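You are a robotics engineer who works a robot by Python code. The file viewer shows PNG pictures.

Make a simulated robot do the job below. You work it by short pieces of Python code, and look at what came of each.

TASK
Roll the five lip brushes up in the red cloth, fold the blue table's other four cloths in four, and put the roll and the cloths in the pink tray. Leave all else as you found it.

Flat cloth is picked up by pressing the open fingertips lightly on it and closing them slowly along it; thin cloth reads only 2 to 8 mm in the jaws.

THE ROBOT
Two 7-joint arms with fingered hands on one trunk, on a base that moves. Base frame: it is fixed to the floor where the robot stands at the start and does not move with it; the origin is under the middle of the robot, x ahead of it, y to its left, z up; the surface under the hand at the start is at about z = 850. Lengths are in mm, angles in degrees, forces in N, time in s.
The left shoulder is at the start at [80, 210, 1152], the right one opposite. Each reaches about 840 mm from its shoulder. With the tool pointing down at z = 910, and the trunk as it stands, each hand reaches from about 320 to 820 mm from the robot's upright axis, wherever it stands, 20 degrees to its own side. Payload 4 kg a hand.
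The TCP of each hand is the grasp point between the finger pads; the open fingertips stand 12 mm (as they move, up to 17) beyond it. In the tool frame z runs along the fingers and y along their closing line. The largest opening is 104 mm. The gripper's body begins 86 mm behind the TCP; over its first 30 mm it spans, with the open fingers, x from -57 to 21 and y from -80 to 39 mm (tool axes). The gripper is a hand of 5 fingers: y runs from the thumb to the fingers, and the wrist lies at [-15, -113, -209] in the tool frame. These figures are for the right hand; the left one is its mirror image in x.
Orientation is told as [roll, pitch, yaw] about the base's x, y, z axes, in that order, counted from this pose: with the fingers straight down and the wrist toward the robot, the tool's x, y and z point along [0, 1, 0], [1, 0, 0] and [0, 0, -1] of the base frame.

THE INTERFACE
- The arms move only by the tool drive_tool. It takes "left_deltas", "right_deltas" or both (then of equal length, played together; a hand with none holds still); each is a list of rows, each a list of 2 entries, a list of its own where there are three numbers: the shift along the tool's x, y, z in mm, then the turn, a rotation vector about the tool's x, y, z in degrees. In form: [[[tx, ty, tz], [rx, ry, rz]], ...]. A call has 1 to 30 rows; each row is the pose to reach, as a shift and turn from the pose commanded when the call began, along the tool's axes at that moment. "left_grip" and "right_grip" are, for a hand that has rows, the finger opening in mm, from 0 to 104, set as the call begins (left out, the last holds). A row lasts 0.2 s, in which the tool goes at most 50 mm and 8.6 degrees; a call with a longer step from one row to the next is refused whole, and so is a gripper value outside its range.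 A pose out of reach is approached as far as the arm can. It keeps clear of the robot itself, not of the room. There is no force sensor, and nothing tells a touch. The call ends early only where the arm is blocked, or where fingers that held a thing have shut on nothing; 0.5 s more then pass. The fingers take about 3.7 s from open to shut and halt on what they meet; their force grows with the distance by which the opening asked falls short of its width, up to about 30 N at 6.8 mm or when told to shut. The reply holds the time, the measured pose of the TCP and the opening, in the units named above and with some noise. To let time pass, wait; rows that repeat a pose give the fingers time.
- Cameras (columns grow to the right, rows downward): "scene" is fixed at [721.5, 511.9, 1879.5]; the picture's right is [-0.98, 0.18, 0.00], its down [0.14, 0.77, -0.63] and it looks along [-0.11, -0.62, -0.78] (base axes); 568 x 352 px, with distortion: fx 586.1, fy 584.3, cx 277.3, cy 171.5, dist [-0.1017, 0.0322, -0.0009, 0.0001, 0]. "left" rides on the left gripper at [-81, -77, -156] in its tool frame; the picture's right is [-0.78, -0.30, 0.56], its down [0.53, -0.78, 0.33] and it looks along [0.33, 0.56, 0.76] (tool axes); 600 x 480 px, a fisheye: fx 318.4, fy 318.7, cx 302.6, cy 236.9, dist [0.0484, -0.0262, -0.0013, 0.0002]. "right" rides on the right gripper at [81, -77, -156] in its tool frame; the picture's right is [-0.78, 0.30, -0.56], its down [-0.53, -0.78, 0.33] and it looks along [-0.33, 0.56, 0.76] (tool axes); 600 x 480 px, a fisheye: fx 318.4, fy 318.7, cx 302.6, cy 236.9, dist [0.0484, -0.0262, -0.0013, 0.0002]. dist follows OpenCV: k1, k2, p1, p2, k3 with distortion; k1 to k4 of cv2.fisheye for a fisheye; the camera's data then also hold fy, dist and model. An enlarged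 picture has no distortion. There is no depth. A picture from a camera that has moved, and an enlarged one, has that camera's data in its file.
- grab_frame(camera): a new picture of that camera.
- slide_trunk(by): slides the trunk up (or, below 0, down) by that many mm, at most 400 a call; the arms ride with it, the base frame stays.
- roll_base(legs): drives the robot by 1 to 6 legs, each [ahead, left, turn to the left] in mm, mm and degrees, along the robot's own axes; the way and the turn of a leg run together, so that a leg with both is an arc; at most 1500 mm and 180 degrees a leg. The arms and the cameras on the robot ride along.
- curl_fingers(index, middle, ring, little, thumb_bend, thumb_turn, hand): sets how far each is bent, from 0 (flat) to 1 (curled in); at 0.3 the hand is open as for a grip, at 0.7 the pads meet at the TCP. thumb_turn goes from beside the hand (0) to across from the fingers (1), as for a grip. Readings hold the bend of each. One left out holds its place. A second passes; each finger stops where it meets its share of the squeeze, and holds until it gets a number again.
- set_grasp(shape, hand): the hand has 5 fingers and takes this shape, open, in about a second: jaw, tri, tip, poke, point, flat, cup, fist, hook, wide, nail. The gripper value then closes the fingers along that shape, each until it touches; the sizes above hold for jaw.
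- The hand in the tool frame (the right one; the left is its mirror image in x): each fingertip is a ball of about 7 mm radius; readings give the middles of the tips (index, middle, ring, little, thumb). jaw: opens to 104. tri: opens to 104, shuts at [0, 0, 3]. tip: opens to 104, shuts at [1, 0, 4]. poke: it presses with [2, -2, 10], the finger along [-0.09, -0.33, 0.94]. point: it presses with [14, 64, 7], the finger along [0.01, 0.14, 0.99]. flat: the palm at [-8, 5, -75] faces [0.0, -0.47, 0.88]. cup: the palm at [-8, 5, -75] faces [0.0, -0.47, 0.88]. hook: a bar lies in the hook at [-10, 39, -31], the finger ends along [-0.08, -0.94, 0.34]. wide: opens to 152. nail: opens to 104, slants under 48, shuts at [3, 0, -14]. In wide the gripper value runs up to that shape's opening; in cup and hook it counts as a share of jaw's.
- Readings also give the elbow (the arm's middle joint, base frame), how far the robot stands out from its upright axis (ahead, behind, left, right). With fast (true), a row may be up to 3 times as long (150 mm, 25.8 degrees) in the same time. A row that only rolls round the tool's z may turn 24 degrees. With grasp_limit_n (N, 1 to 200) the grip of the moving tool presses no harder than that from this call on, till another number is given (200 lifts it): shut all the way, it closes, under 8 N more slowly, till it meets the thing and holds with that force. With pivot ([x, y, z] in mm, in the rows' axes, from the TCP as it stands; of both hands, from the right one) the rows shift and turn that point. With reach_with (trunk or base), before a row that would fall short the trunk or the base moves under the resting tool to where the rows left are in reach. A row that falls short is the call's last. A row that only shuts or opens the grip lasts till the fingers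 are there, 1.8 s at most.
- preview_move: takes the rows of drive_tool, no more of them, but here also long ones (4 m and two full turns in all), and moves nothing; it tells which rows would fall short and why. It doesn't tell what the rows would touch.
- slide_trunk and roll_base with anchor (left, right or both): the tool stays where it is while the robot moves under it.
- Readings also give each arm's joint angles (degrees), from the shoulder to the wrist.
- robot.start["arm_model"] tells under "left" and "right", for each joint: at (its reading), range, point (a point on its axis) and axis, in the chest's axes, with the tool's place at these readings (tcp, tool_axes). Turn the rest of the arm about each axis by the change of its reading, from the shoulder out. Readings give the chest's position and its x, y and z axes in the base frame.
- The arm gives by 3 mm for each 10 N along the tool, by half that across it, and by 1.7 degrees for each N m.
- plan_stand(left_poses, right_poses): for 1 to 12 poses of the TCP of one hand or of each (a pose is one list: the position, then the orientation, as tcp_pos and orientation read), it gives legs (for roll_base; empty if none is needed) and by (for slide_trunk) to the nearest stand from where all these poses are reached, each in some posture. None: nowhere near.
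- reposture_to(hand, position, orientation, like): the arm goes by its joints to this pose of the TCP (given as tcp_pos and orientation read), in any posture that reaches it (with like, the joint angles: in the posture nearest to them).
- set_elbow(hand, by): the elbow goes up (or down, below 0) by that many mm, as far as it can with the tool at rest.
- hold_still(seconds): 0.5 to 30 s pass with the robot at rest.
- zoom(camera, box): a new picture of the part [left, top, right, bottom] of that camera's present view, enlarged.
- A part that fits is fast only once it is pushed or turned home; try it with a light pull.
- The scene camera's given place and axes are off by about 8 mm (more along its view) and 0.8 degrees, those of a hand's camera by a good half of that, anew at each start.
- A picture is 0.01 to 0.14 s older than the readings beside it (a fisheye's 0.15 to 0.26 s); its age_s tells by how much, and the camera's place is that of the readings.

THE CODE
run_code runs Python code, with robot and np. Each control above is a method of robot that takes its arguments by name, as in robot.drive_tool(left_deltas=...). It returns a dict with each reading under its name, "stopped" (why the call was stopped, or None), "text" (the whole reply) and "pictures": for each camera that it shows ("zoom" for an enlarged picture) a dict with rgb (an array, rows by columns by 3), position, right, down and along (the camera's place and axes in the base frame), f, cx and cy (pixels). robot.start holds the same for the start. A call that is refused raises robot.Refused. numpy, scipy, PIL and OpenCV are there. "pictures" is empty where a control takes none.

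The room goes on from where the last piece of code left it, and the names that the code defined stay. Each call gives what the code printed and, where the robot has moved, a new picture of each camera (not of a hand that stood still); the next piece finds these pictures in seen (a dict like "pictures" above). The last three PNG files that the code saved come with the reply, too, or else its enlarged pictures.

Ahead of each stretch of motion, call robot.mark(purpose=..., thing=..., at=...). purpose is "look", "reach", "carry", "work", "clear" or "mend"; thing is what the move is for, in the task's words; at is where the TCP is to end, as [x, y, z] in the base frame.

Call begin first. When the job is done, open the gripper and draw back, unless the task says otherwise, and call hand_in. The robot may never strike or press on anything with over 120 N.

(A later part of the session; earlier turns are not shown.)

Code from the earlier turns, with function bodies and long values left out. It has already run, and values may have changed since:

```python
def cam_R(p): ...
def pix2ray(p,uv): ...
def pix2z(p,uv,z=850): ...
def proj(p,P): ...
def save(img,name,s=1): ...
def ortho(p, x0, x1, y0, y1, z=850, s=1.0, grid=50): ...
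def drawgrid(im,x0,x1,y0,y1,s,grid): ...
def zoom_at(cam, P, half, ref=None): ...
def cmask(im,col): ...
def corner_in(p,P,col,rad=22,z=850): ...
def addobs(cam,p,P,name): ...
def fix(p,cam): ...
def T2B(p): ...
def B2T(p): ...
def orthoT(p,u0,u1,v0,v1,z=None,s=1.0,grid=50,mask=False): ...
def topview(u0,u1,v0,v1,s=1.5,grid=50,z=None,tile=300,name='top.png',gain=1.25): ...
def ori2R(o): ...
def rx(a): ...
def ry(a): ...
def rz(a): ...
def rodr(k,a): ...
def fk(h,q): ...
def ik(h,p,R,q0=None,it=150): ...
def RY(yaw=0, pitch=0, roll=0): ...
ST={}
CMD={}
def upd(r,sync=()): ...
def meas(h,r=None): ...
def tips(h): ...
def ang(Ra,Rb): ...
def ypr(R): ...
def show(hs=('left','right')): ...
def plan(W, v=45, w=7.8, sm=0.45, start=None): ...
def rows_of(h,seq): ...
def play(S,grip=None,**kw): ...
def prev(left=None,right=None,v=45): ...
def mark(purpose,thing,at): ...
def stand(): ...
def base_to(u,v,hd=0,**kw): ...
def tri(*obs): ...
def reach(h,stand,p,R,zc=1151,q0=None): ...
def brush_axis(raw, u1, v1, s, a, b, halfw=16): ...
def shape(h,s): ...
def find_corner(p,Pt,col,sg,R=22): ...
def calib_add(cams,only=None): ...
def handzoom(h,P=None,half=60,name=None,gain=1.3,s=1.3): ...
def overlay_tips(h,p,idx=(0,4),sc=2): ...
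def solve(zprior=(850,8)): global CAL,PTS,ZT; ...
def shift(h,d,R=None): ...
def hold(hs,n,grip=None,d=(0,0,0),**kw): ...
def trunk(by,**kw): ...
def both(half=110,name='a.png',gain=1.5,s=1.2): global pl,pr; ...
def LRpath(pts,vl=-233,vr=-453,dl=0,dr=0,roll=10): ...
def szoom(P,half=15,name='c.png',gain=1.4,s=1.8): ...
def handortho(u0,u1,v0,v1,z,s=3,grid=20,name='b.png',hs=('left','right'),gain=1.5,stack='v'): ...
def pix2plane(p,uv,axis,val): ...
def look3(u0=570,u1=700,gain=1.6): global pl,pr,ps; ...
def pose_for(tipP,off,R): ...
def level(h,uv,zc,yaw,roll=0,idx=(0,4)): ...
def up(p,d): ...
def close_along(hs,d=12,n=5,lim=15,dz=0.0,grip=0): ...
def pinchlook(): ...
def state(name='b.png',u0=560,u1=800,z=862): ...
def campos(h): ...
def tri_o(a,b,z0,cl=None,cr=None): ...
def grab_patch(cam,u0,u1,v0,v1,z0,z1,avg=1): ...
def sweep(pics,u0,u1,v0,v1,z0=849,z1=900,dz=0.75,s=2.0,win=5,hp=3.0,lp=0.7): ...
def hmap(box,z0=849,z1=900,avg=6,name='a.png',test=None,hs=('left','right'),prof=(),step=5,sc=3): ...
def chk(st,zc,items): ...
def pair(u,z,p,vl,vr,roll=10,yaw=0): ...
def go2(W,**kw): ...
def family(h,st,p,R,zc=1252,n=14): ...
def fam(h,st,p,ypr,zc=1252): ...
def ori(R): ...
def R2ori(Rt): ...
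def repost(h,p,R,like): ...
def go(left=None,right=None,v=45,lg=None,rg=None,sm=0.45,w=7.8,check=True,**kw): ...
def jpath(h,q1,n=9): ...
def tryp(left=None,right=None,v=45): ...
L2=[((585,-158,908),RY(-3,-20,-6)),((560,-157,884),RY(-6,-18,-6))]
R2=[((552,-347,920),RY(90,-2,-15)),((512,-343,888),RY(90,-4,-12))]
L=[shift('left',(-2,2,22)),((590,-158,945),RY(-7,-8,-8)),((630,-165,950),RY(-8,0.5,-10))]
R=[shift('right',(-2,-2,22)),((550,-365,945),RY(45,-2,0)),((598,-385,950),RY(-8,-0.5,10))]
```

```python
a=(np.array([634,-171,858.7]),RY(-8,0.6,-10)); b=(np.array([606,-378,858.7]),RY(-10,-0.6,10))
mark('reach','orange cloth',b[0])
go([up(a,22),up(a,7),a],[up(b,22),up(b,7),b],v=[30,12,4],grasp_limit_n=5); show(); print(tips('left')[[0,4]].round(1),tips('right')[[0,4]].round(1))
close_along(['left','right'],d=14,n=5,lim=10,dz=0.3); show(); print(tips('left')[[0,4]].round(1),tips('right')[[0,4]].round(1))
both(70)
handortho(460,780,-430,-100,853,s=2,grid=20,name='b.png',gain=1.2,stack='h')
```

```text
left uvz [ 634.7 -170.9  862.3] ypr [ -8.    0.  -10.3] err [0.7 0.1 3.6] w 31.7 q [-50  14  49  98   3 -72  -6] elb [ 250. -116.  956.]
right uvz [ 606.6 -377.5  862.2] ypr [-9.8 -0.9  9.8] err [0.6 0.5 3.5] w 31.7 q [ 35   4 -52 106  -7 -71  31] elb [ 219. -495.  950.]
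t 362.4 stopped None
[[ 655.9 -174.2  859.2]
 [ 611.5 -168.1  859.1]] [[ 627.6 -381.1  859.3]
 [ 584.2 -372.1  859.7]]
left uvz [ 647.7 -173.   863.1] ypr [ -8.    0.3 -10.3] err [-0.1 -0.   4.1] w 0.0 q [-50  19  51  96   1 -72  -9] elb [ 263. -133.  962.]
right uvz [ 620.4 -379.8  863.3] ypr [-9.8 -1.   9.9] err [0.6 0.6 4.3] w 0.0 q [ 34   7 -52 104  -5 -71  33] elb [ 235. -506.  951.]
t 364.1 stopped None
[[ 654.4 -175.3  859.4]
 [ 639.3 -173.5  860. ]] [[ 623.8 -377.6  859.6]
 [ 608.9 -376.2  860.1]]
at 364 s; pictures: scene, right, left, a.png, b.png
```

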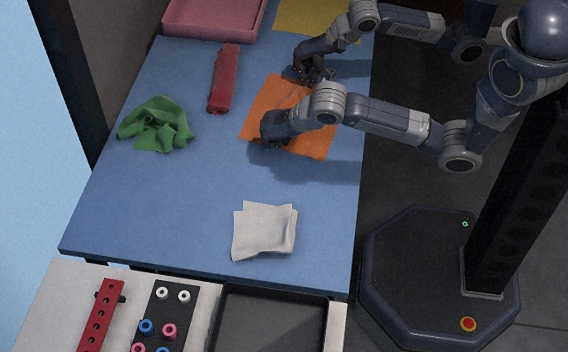

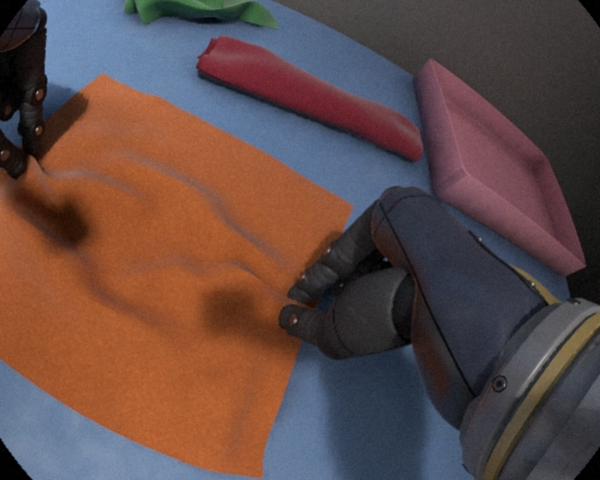

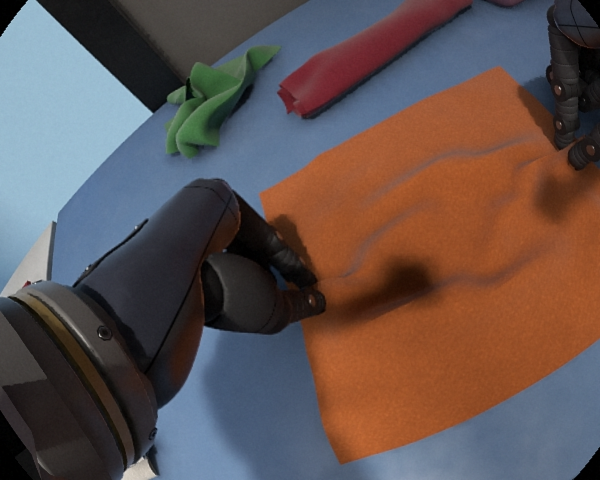

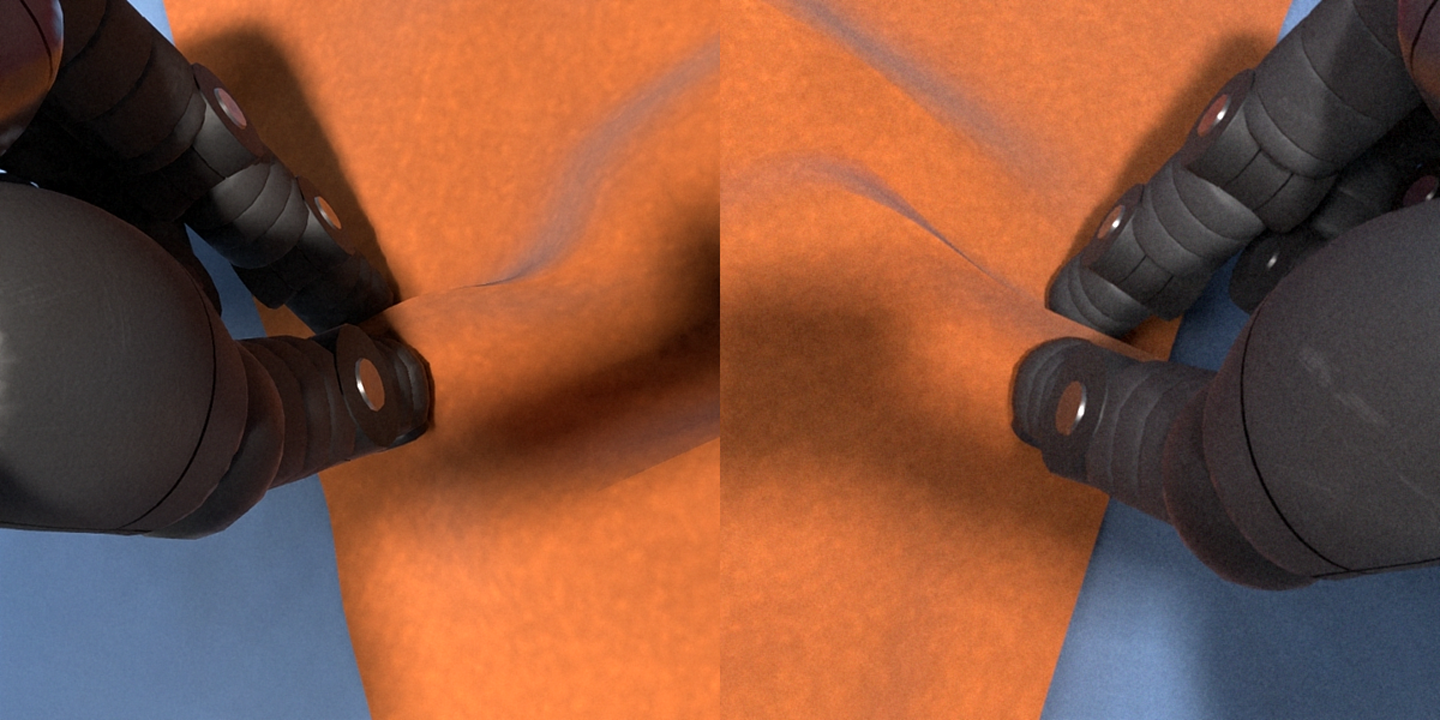

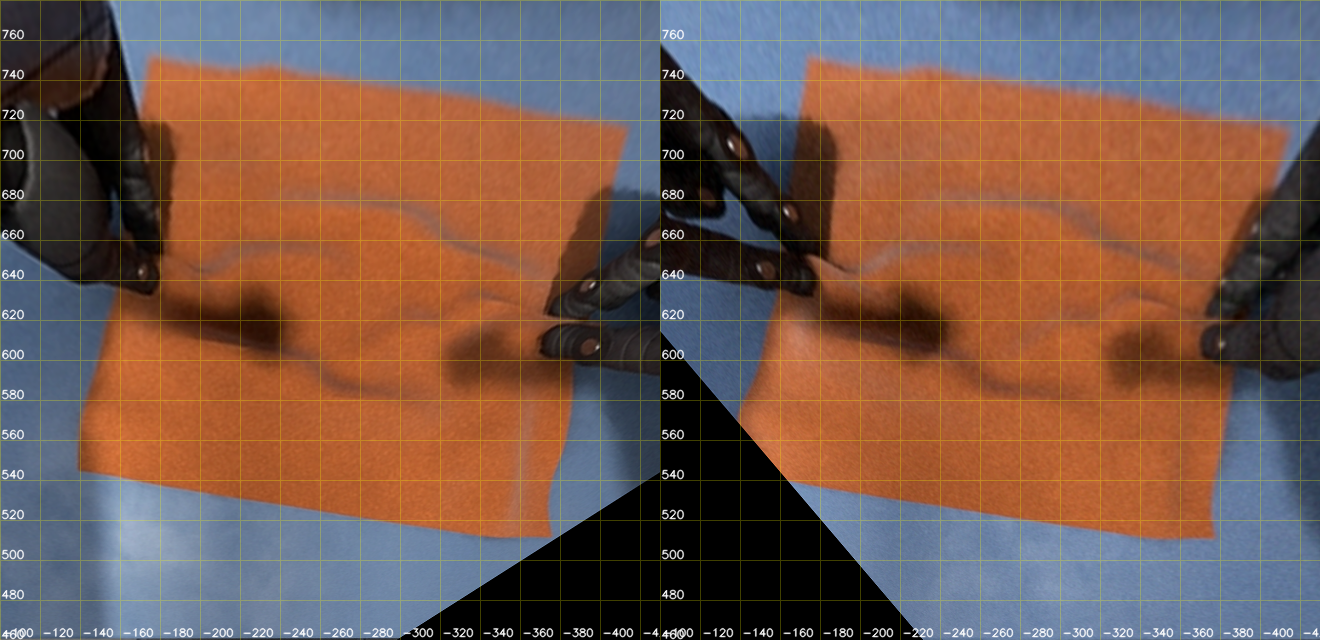

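```python
mark('work','fold the orange cloth in half',(745,-380,988))
L=[((651,-173,885),RY(-8,0,-10)),((672,-172,950),RY(-5,-4,-10)),((712,-171,984),RY(-2,-12,-10)),((745,-170,988),RY(0,-20,-10))]
R=[((624,-380,885),RY(-9,-1,10)),((653,-381,950),RY(-5,-5,10)),((705,-381,984),RY(-2,-13,10)),((745,-380,988),RY(0,-21,10))]
go(L,R,v=[14,20,20,16]); show()
both(150)
szoom([(680,-130,850),(800,-130,850),(680,-400,850),(800,-400,1000)],10,'c.png',gain=1.1)
```

```text
left uvz [ 745.8 -169.7  987.5] ypr [  0.3 -19.8 -10.2] err [ 0.8  0.3 -0.5] w 0.0 q [-44  31  46  97  -7 -62  -7] elb [ 315. -169.  986.]
right uvz [ 746. -379.  988.] ypr [  0.3 -20.8   9.9] err [ 1.  1. -0.] w 0.0 q [ 30  32 -50  98   8 -61  30] elb [ 342. -563.  987.]
t 367.0 stopped None
at 368 s; pictures: scene, right, left, a.png, c.png
```

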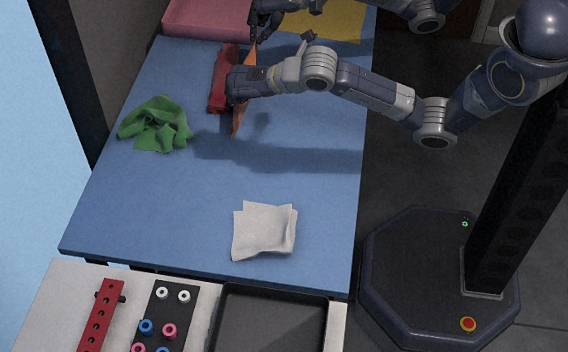

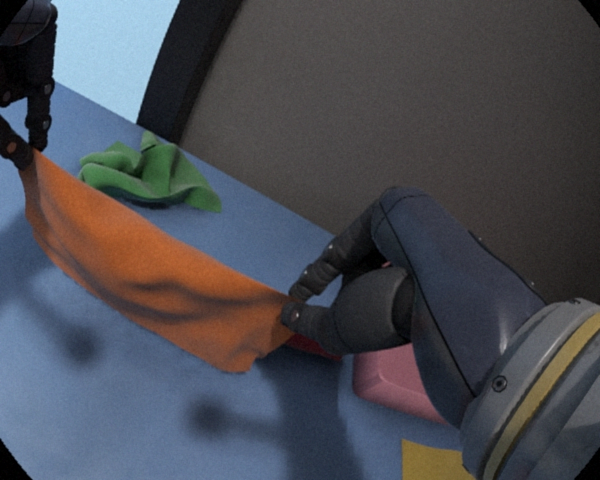

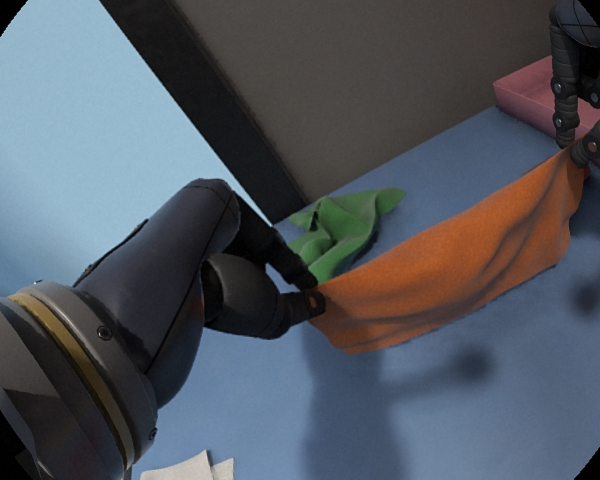

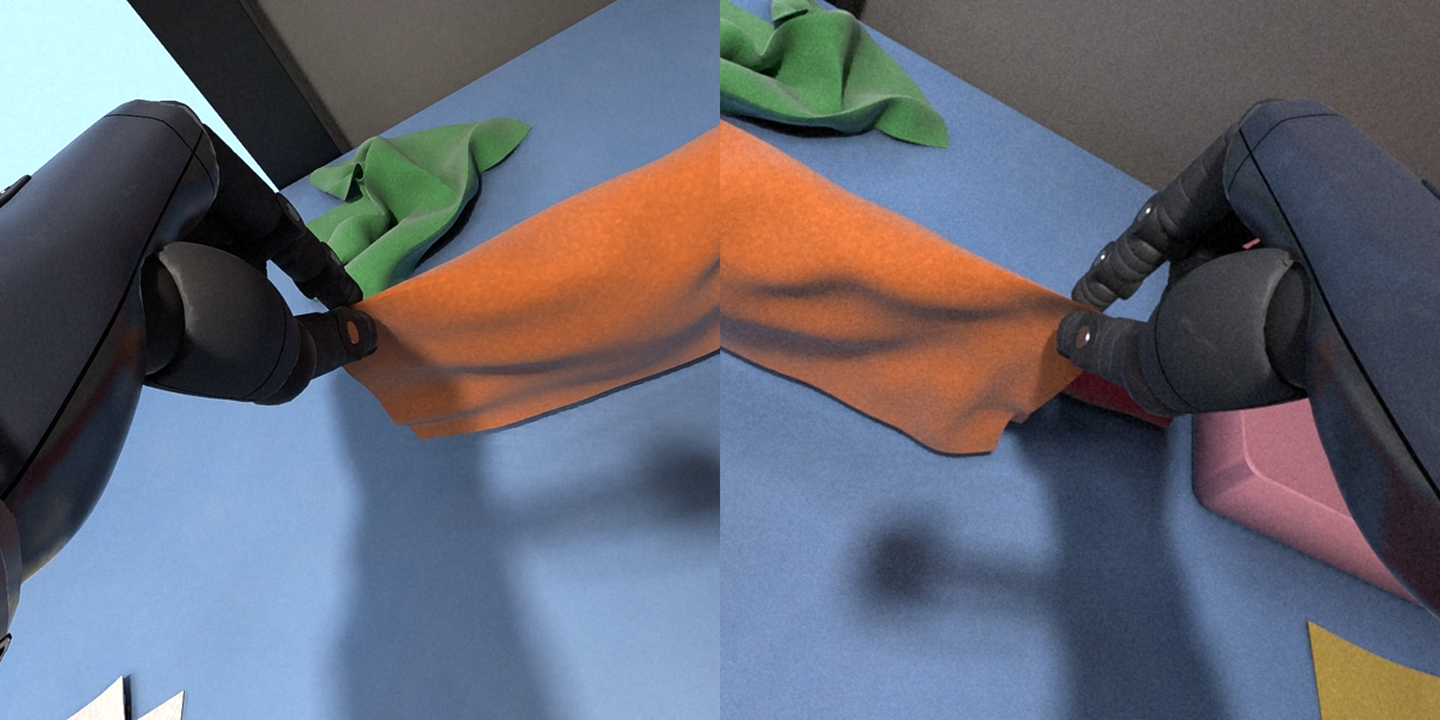

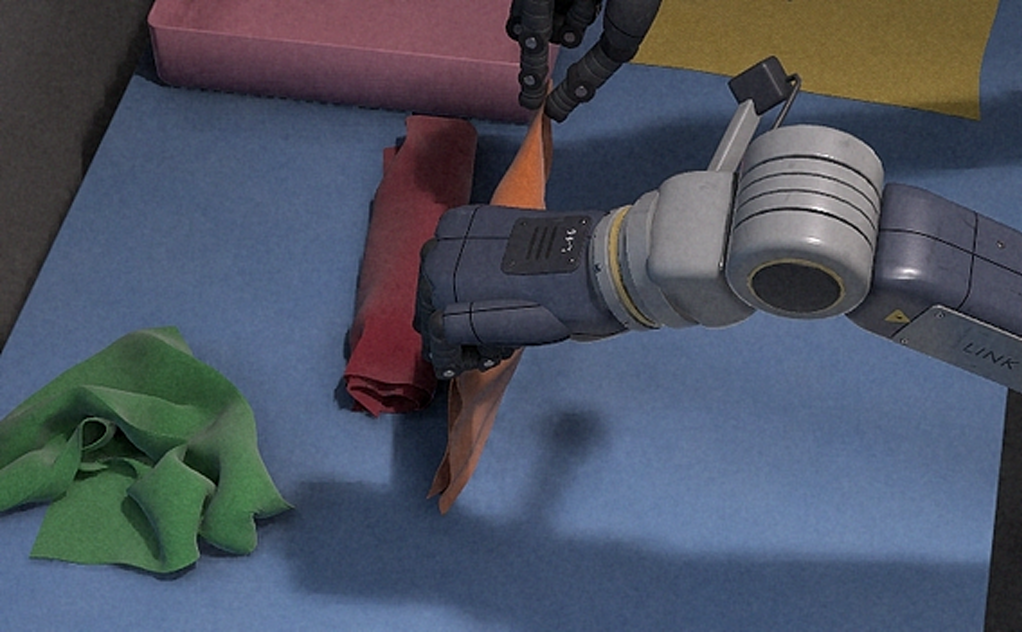

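```python
W=[pair(712,985,-26,-170,-380),pair(680,962,-30,-170,-380),pair(645,925,-30,-170,-380),pair(612,893,-28,-170,-380),pair(594,876,-25,-170,-380)]
mark('work','fold the orange cloth in half',W[-1][1][0])
go2(W,v=[18,18,16,14,10]); show()
szoom([(560,-130,850),(760,-130,850),(560,-420,850),(760,-420,900)],10,'c.png',gain=1.1)
handortho(560,760,-430,-120,855,s=2.2,grid=20,name='b.png',stack='h',gain=1.1)
```

```text
left uvz [ 594.1 -169.8  875.7] ypr [ -0.  -24.9 -10.1] err [ 0.1  0.2 -0.3] w 0.0 q [-61 -20  31 111 -24 -38  50] elb [153.  42. 974.]
right uvz [ 594.5 -378.8  875.9] ypr [  0.1 -26.1  10.2] err [ 0.5  1.2 -0.1] w 0.0 q [ 35 -24 -34 112  10 -30 -16] elb [ 104. -408.  982.]
t 371.3 stopped None
at 371 s; pictures: scene, right, left, c.png, b.png
```

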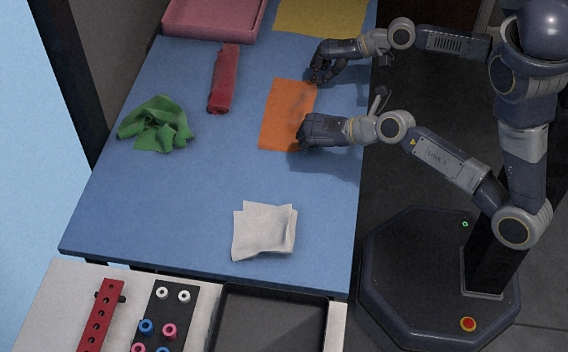

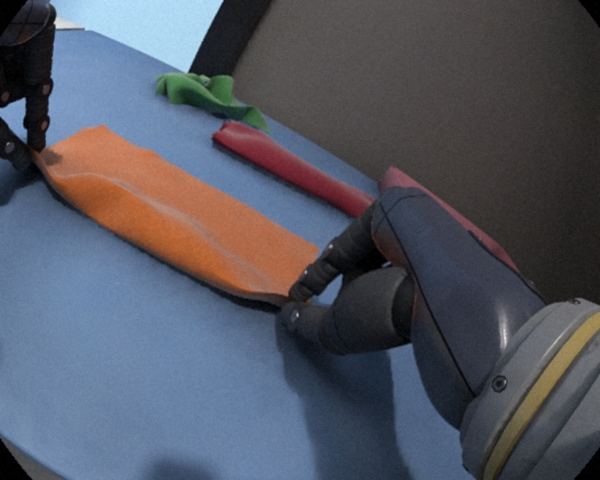

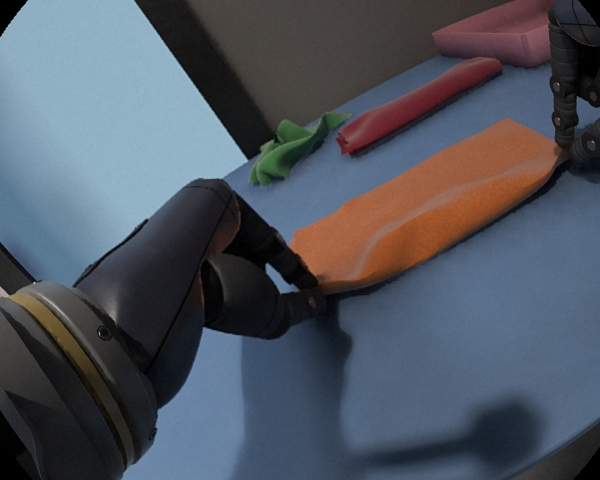

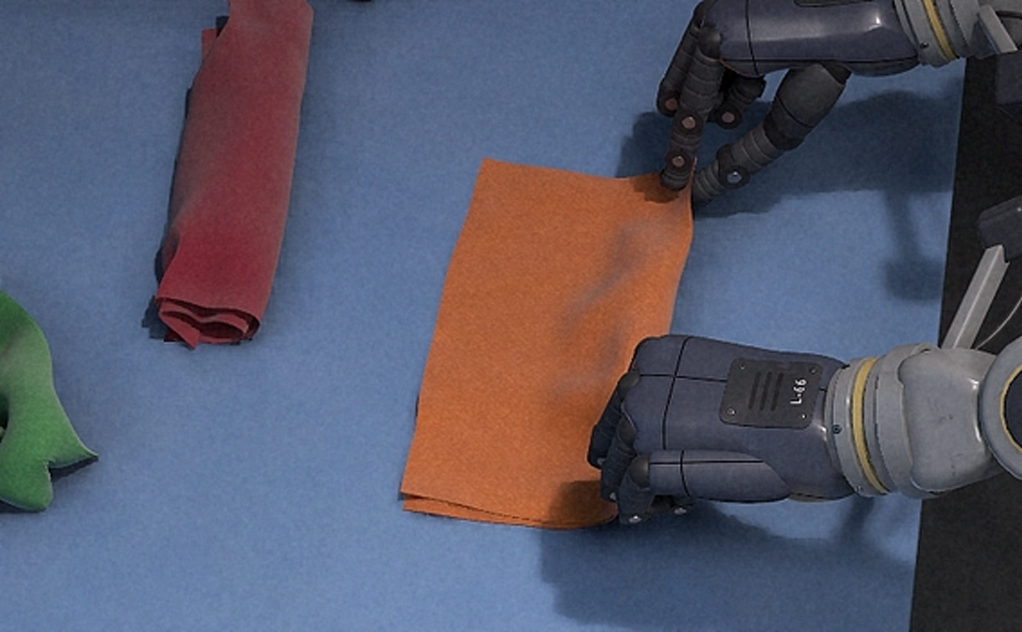

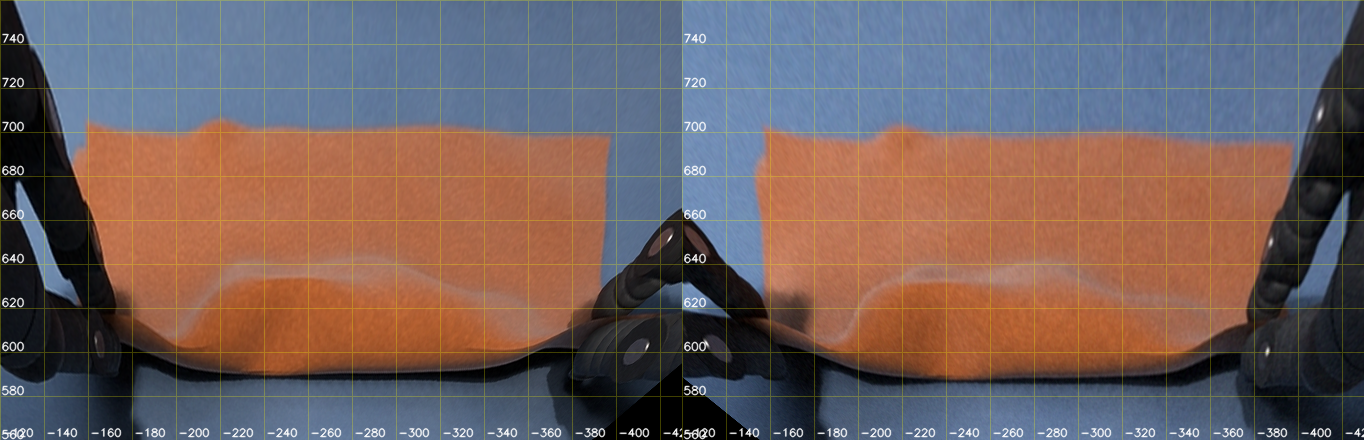

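```python
mark('clear','orange cloth',(565,-380,895))
hold(['left','right'],4,30,d=(-12,0,3),grasp_limit_n=200)
def cand(k):
    L=[shift('left',(-14,0,14)),((575,-160,930),RY(-25,-12,-6)),((590,-200,935),RY(-62,-4,2)),((598,-272,925),RY(-90,0,8))]
    R=[shift('right',(-14,0,14)),((620,-390,935),RY(25,-12,8)),((680,-350,940),RY(62,-4,8)),((688,-272,925),RY(90,0,8))]
    return L,R
L,R=cand(0)
print(tryp(L,R))
print(tryp(L+[((598,-272,860),RY(-90,0,8)),((598,-272,990),RY(-90,0,8))],R+[((688,-272,860),RY(90,0,8)),((688,-272,990),RY(90,0,8))]))
```

```text
(14, 'every row is in reach')
(18, 'every row is in reach')
at 373 s; pictures: scene, right, left
```

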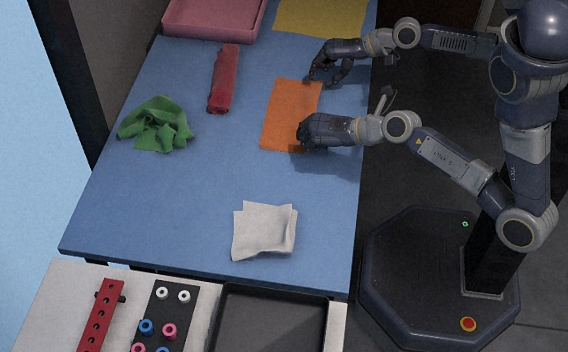

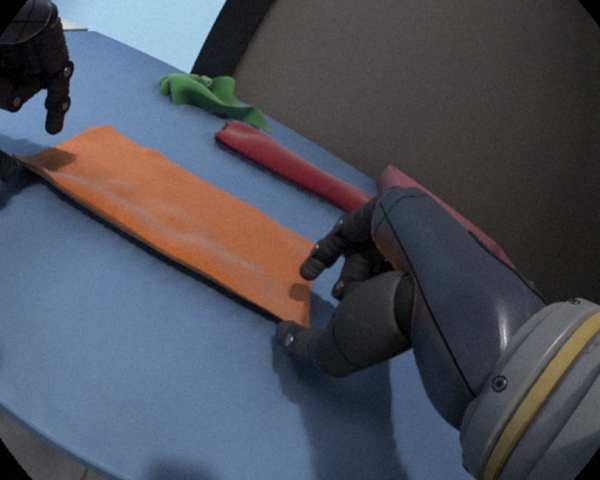

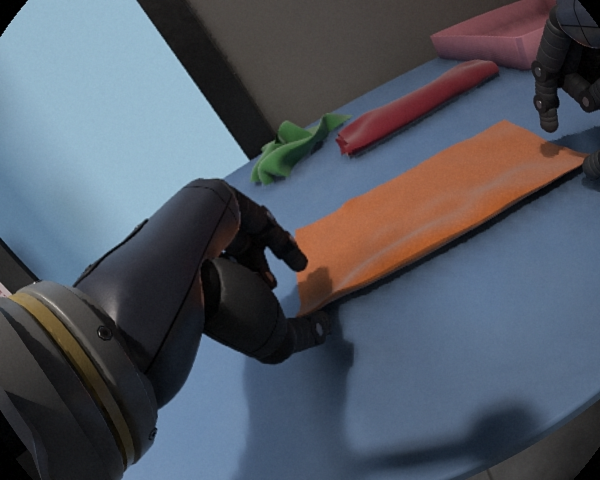

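```python
mark('reach','orange cloth',R[-1][0])
go(L,R,v=[12,30,35,30],lg=40,rg=40); show()
handortho(560,740,-420,-130,854,s=2.3,grid=20,name='b.png',stack='h',gain=1.1)
print(np.array(ST['left_fingertips'])[[0,4]],np.array(ST['right_fingertips'])[[0,4]])
```

```text
left uvz [ 598.4 -271.7  925.4] ypr [-90.1   0.2   7.7] err [0.4 0.3 0.4] w 40.3 q [ -2  29 -19  91  41 -94 -61] elb [349. -55. 978.]
right uvz [ 688.8 -270.6  924.4] ypr [90.3  0.2  7.7] err [ 0.8  1.4 -0.6] w 39.9 q [  2  55 -32  49  63 -91 -63] elb [ 459. -498. 1066.]
t 377.9 stopped None
[[  0.5  27.1   3.5]
 [  0.1 -28.4   2.8]] [[ -0.3  26.6   4.2]
 [ -0.1 -28.3   2.7]]
at 378 s; pictures: scene, right, left, b.png
```

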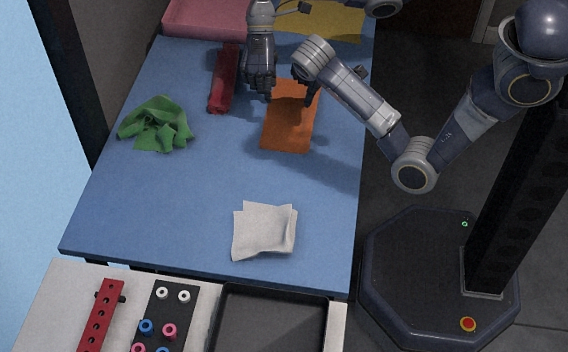

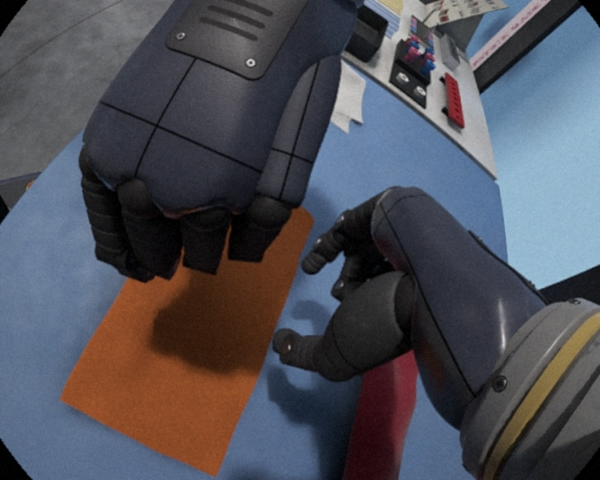

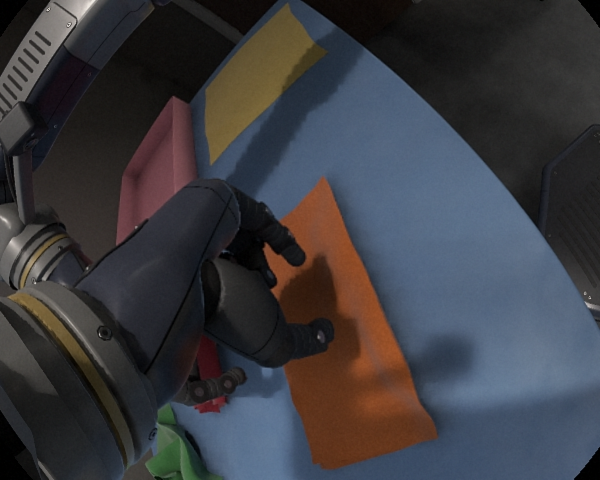

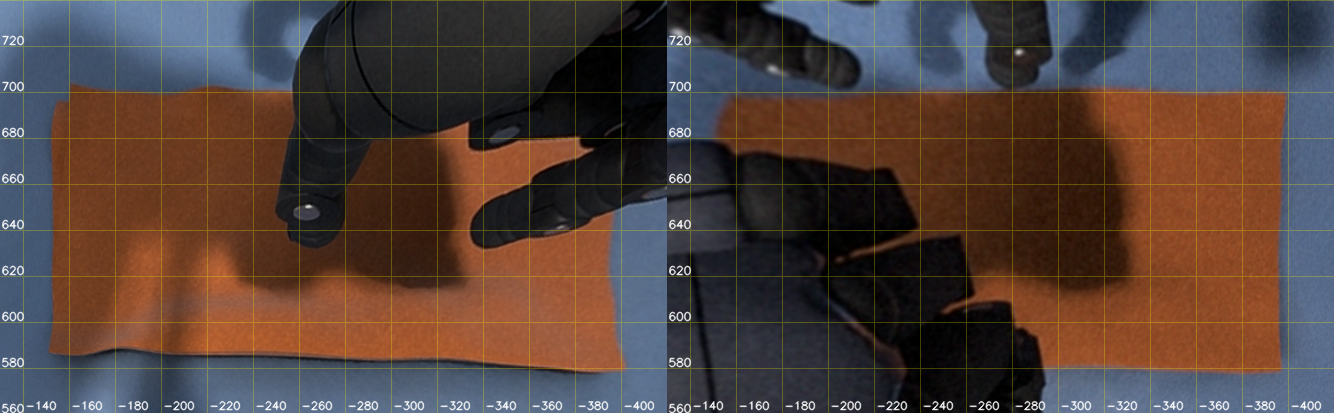

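```python
a=(np.array([597,-275,859.2]),RY(-90,0.6,8)); b=(np.array([682,-276,859.2]),RY(90,-0.2,8))
mark('reach','orange cloth',b[0])
go([up(a,20),up(a,8),a],[up(b,20),up(b,8),b],v=[25,12,4],grasp_limit_n=5); show(); print(tips('left')[[0,4]].round(1),tips('right')[[0,4]].round(1))
close_along(['left','right'],d={'left':-9,'right':9},n=3,lim=10,dz=0.0,grip=24); show(); print(tips('left')[[0,4]].round(1),tips('right')[[0,4]].round(1))
handortho(560,740,-420,-130,854,s=2.3,grid=20,name='b.png',stack='h',gain=1.4)
both(70)
```

```text
left uvz [ 597.3 -275.6  862.4] ypr [-90.    0.2   8.2] err [ 0.3 -0.6  3.2] w 40.5 q [ -2  23 -20  85  39 -85 -67] elb [321. -54. 967.]
right uvz [ 683.3 -275.2  862.8] ypr [90.1  0.   7.9] err [1.3 0.8 3.6] w 40.5 q [  2  51 -32  44  62 -85 -70] elb [ 445. -496. 1049.]
t 379.5 stopped None
[[ 598.3 -302.7  858.9]
 [ 597.8 -247.2  859.7]] [[ 683.  -248.6  858.6]
 [ 683.1 -303.5  860.1]]
left uvz [ 597.6 -266.8  860.4] ypr [-90.1   0.3   8.2] err [ 0.6 -0.8  1.2] w 25.5 q [ -1  22 -19  86  39 -86 -69] elb [318. -52. 965.]
right uvz [ 682.9 -266.7  860.4] ypr [90.1  0.2  7.9] err [0.9 0.3 1.2] w 24.7 q [  1  51 -32  43  61 -84 -69] elb [ 446. -491. 1049.]
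t 380.7 stopped None
[[ 596.8 -278.3  859. ]
 [ 597.  -256.1  860.1]] [[ 680.3 -257.6  860. ]
 [ 682.1 -279.2  860.9]]
at 382 s; pictures: scene, right, left, b.png, a.png
```

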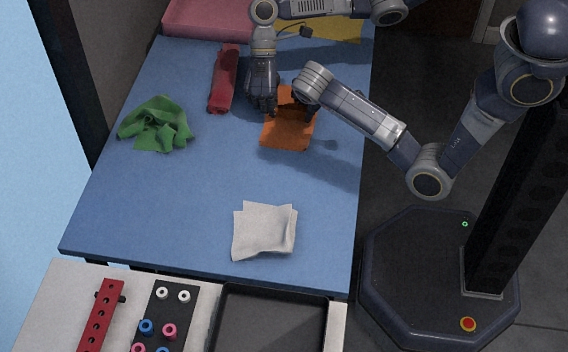

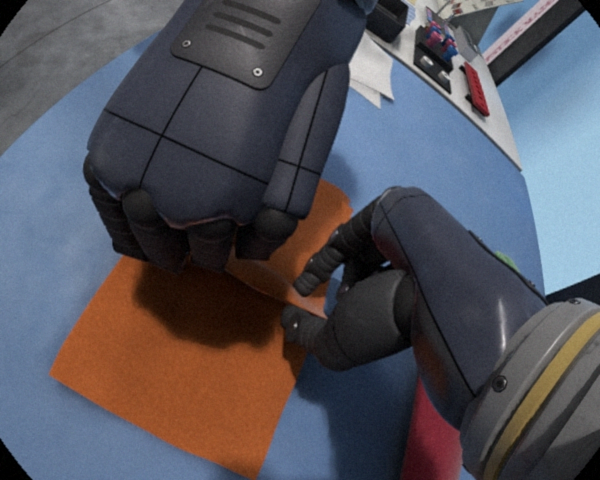

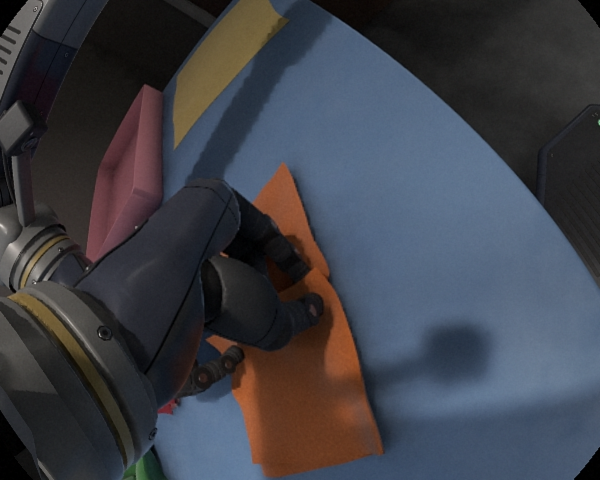

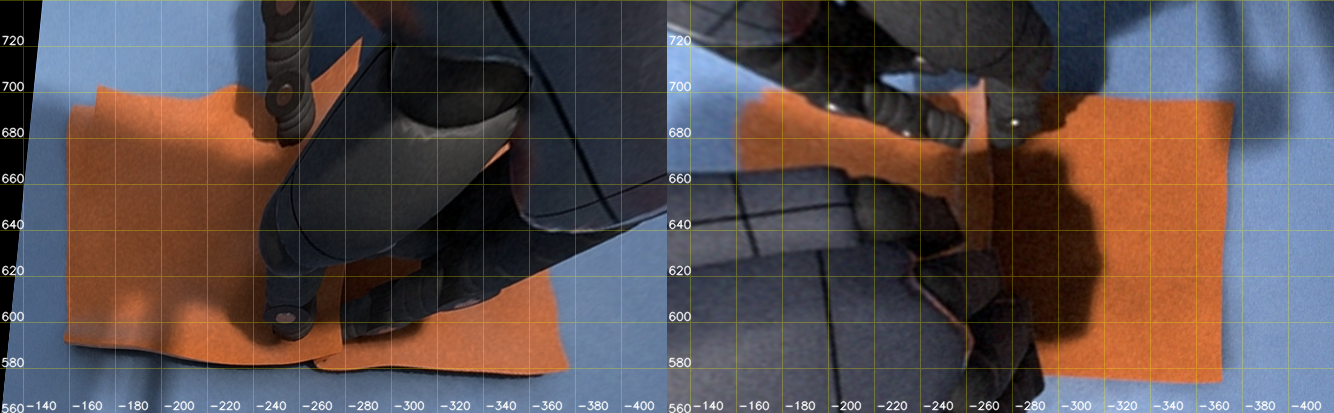

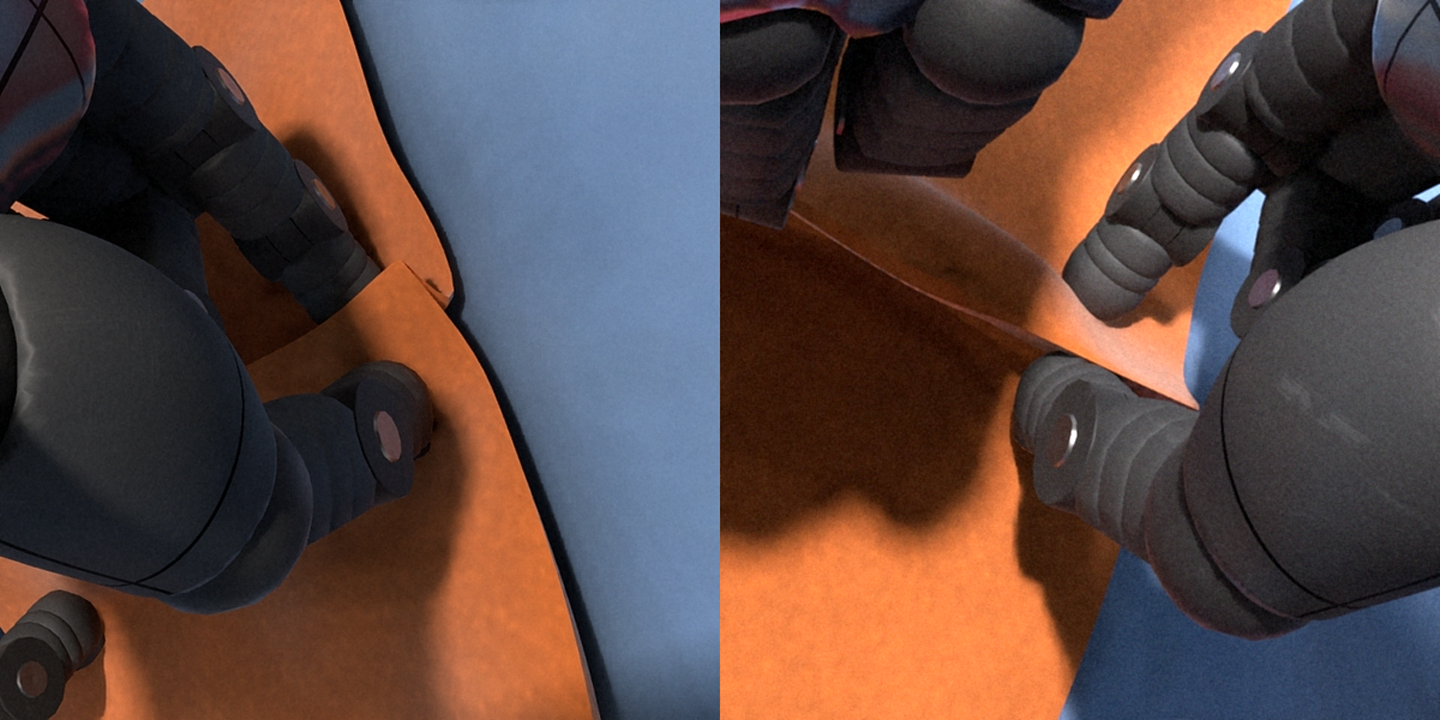

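```python
close_along(['left','right'],d={'left':-3,'right':3},n=3,lim=10,dz=0.3,grip=0); show(); print(tips('left')[[0,4]].round(1),tips('right')[[0,4]].round(1))
def face(v,z,p,un,uf,rn=8,rf=8):
    # p>0: tips point to the right (-v), for laying down leftward
    return ((un,v,z),RY(-90,-p,rn)),((uf,v,z),RY(90,p,rf))
mark('work','fold the orange cloth in four',(683,-275,990))
go2([face(-264,885,0,596.5,682.5),face(-268,945,0,596,683),face(-275,990,0,596,683)],v=[12,20,16]); show()
both(130)
szoom([(560,-220,850),(720,-220,850),(560,-330,850),(720,-300,1000)],10,'c.png',gain=1.2)
```

```text
left uvz [ 597.4 -263.8  861.4] ypr [-90.1   0.6   8.2] err [ 0.4 -0.8  1.9] w 10.4 q [  0  22 -19  86  39 -86 -69] elb [318. -51. 965.]
right uvz [ 682.9 -263.6  861.7] ypr [90.1 -0.1  7.8] err [0.9 0.4 2.2] w 11.6 q [  1  51 -31  43  61 -84 -69] elb [ 446. -490. 1049.]
t 383.0 stopped None
[[ 597.4 -270.6  859. ]
 [ 597.1 -256.   859.5]] [[ 679.9 -256.   859.1]
 [ 682.  -275.2  859.9]]
left uvz [ 596.7 -274.6  990.6] ypr [-90.1   0.2   8.1] err [0.7 0.4 0.6] w 7.2 q [  -3   36  -18   95   44 -103  -53] elb [383. -61. 996.]
right uvz [ 684.2 -274.9  989.8] ypr [90.1  0.   7.9] err [ 1.2  0.1 -0.2] w 11.2 q [  4  60 -30  55  65 -98 -56] elb [ 472. -504. 1083.]
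t 385.2 stopped None
at 386 s; pictures: scene, right, left, a.png, c.png
```

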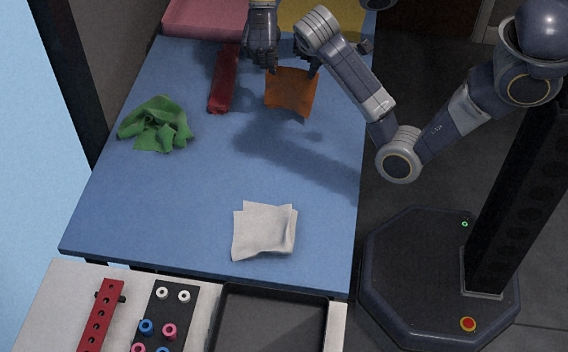

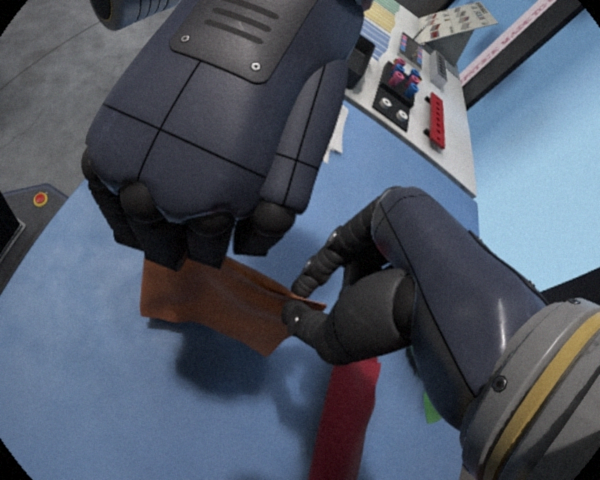

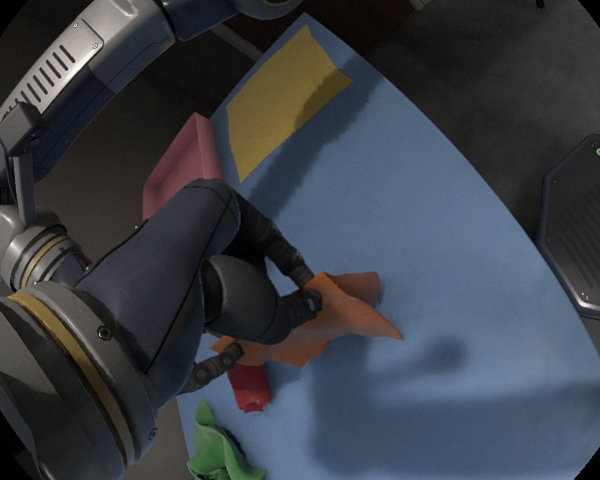

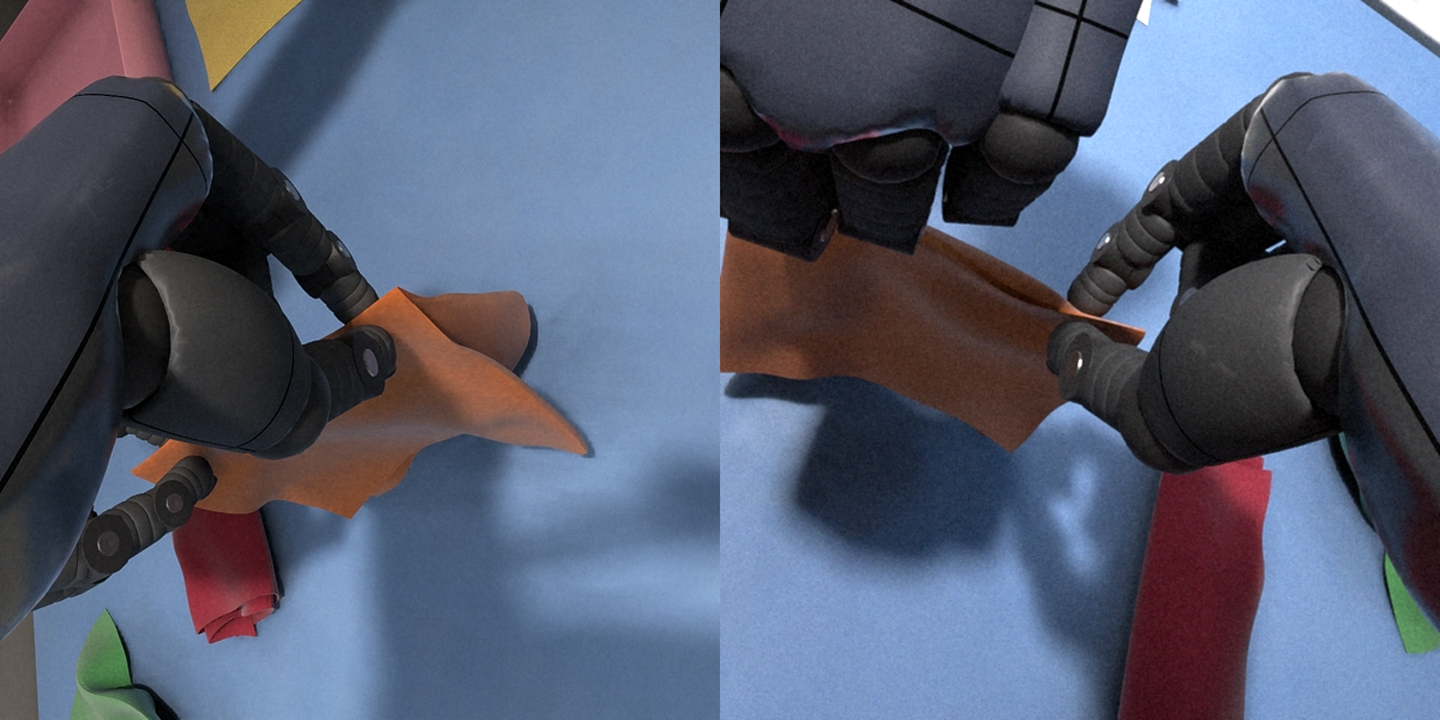

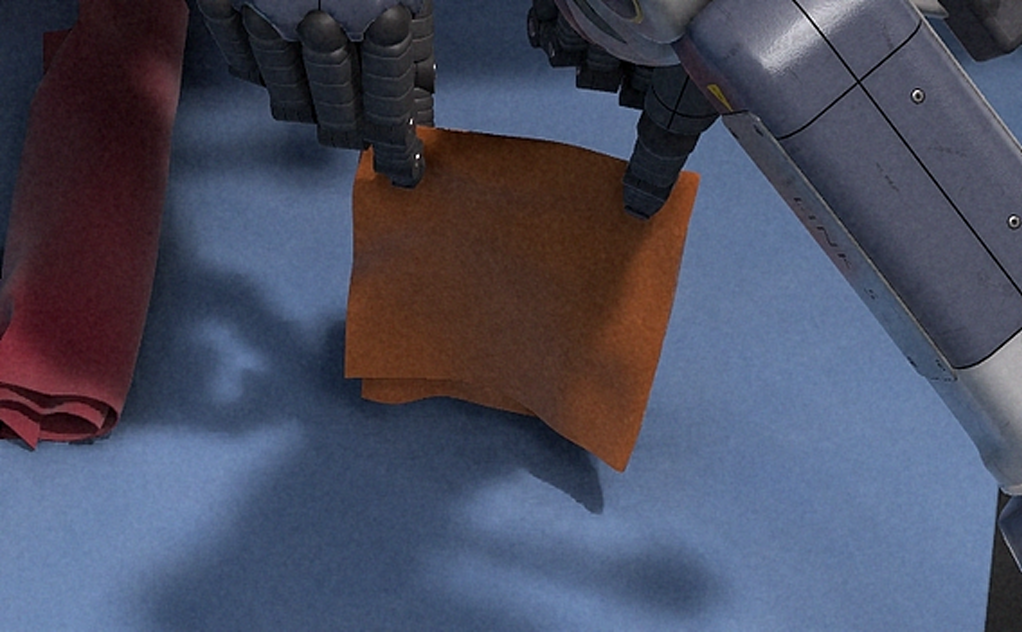

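```python
mark('work','fold the orange cloth in four',(703,-165,878))
base_to(160,-100,0); show()
un,uf=CMD['left'][0][0],CMD['right'][0][0]; print(un,uf)
W=[face(-45,992,-4,un,uf),face(-30,988,-8,un,uf),face(-55,972,-12,un,uf),face(-92,955,-14,un,uf),face(-130,925,-14,un,uf)]
W2=[face(-160,895,-14,un,uf),face(-178,878,-12,un,uf)]
print(tryp([w[0] for w in W+W2],[w[1] for w in W+W2]))
```

```text
stand (np.float64(162.4), np.float64(-100.7), 0.2) None
left uvz [ 616.7 -106.9  990. ] ypr [-90.4  -0.3   8.1] err [0. 0. 0.] w 7.2 q [  -3   36  -17   95   44 -102  -53] elb [404. 108. 996.]
right uvz [ 703.5 -107.   989.4] ypr [89.8  0.   8. ] err [0. 0. 0.] w 11.2 q [  4  60 -30  56  65 -98 -56] elb [ 489. -336. 1082.]
t 388.5 stopped None
616.6641964562829 703.5353145835179
(7, 'every row is in reach')
at 389 s; pictures: scene, right, left
```

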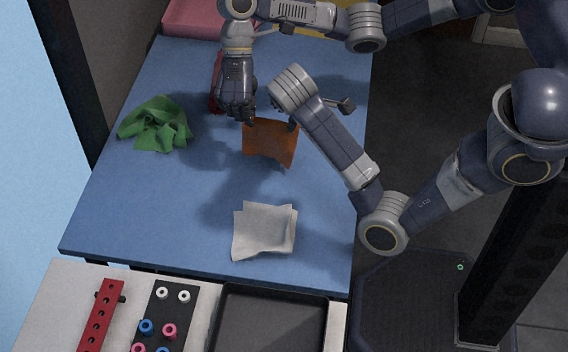

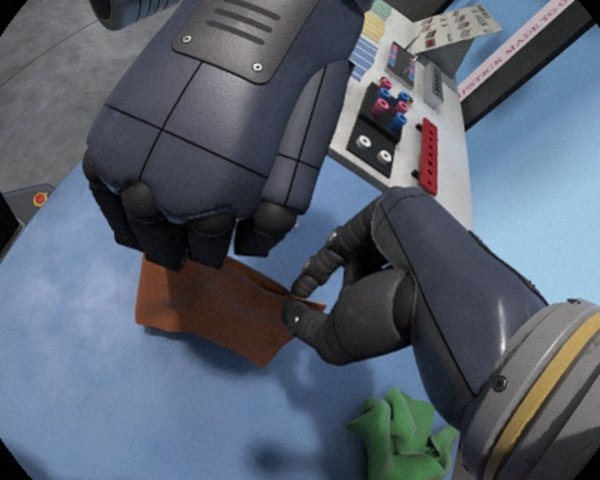

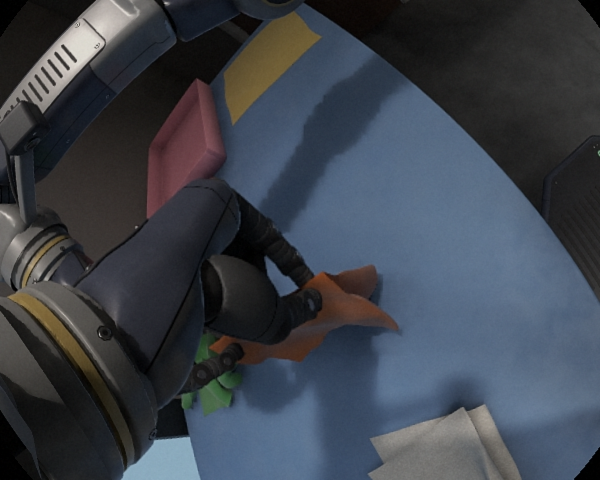

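```python
W=[face(-62,986,-4,un,uf),face(-52,976,-8,un,uf),face(-78,960,-12,un,uf),face(-112,944,-14,un,uf),face(-142,918,-14,un,uf)]
go2(W,v=[20,10,16,16,14]); show()
both(110)
szoom([(580,-30,850),(740,-30,850),(580,-170,850),(740,-170,920)],10,'c.png',gain=1.3)
```

```text
left uvz [ 616.7 -142.2  918.2] ypr [-89.9  14.    8.2] err [ 0.1 -0.2  0.2] w 7.2 q [-10  36 -26  84  30 -96 -49] elb [405.  90. 997.]
right uvz [ 703.5 -142.6  918.1] ypr [ 89.9 -13.8   8.1] err [-0.  -0.6  0.1] w 11.0 q [ 10  49 -24  50  70 -93 -75] elb [ 453. -353. 1040.]
t 394.0 stopped None
at 394 s; pictures: scene, right, left, a.png, c.png
```

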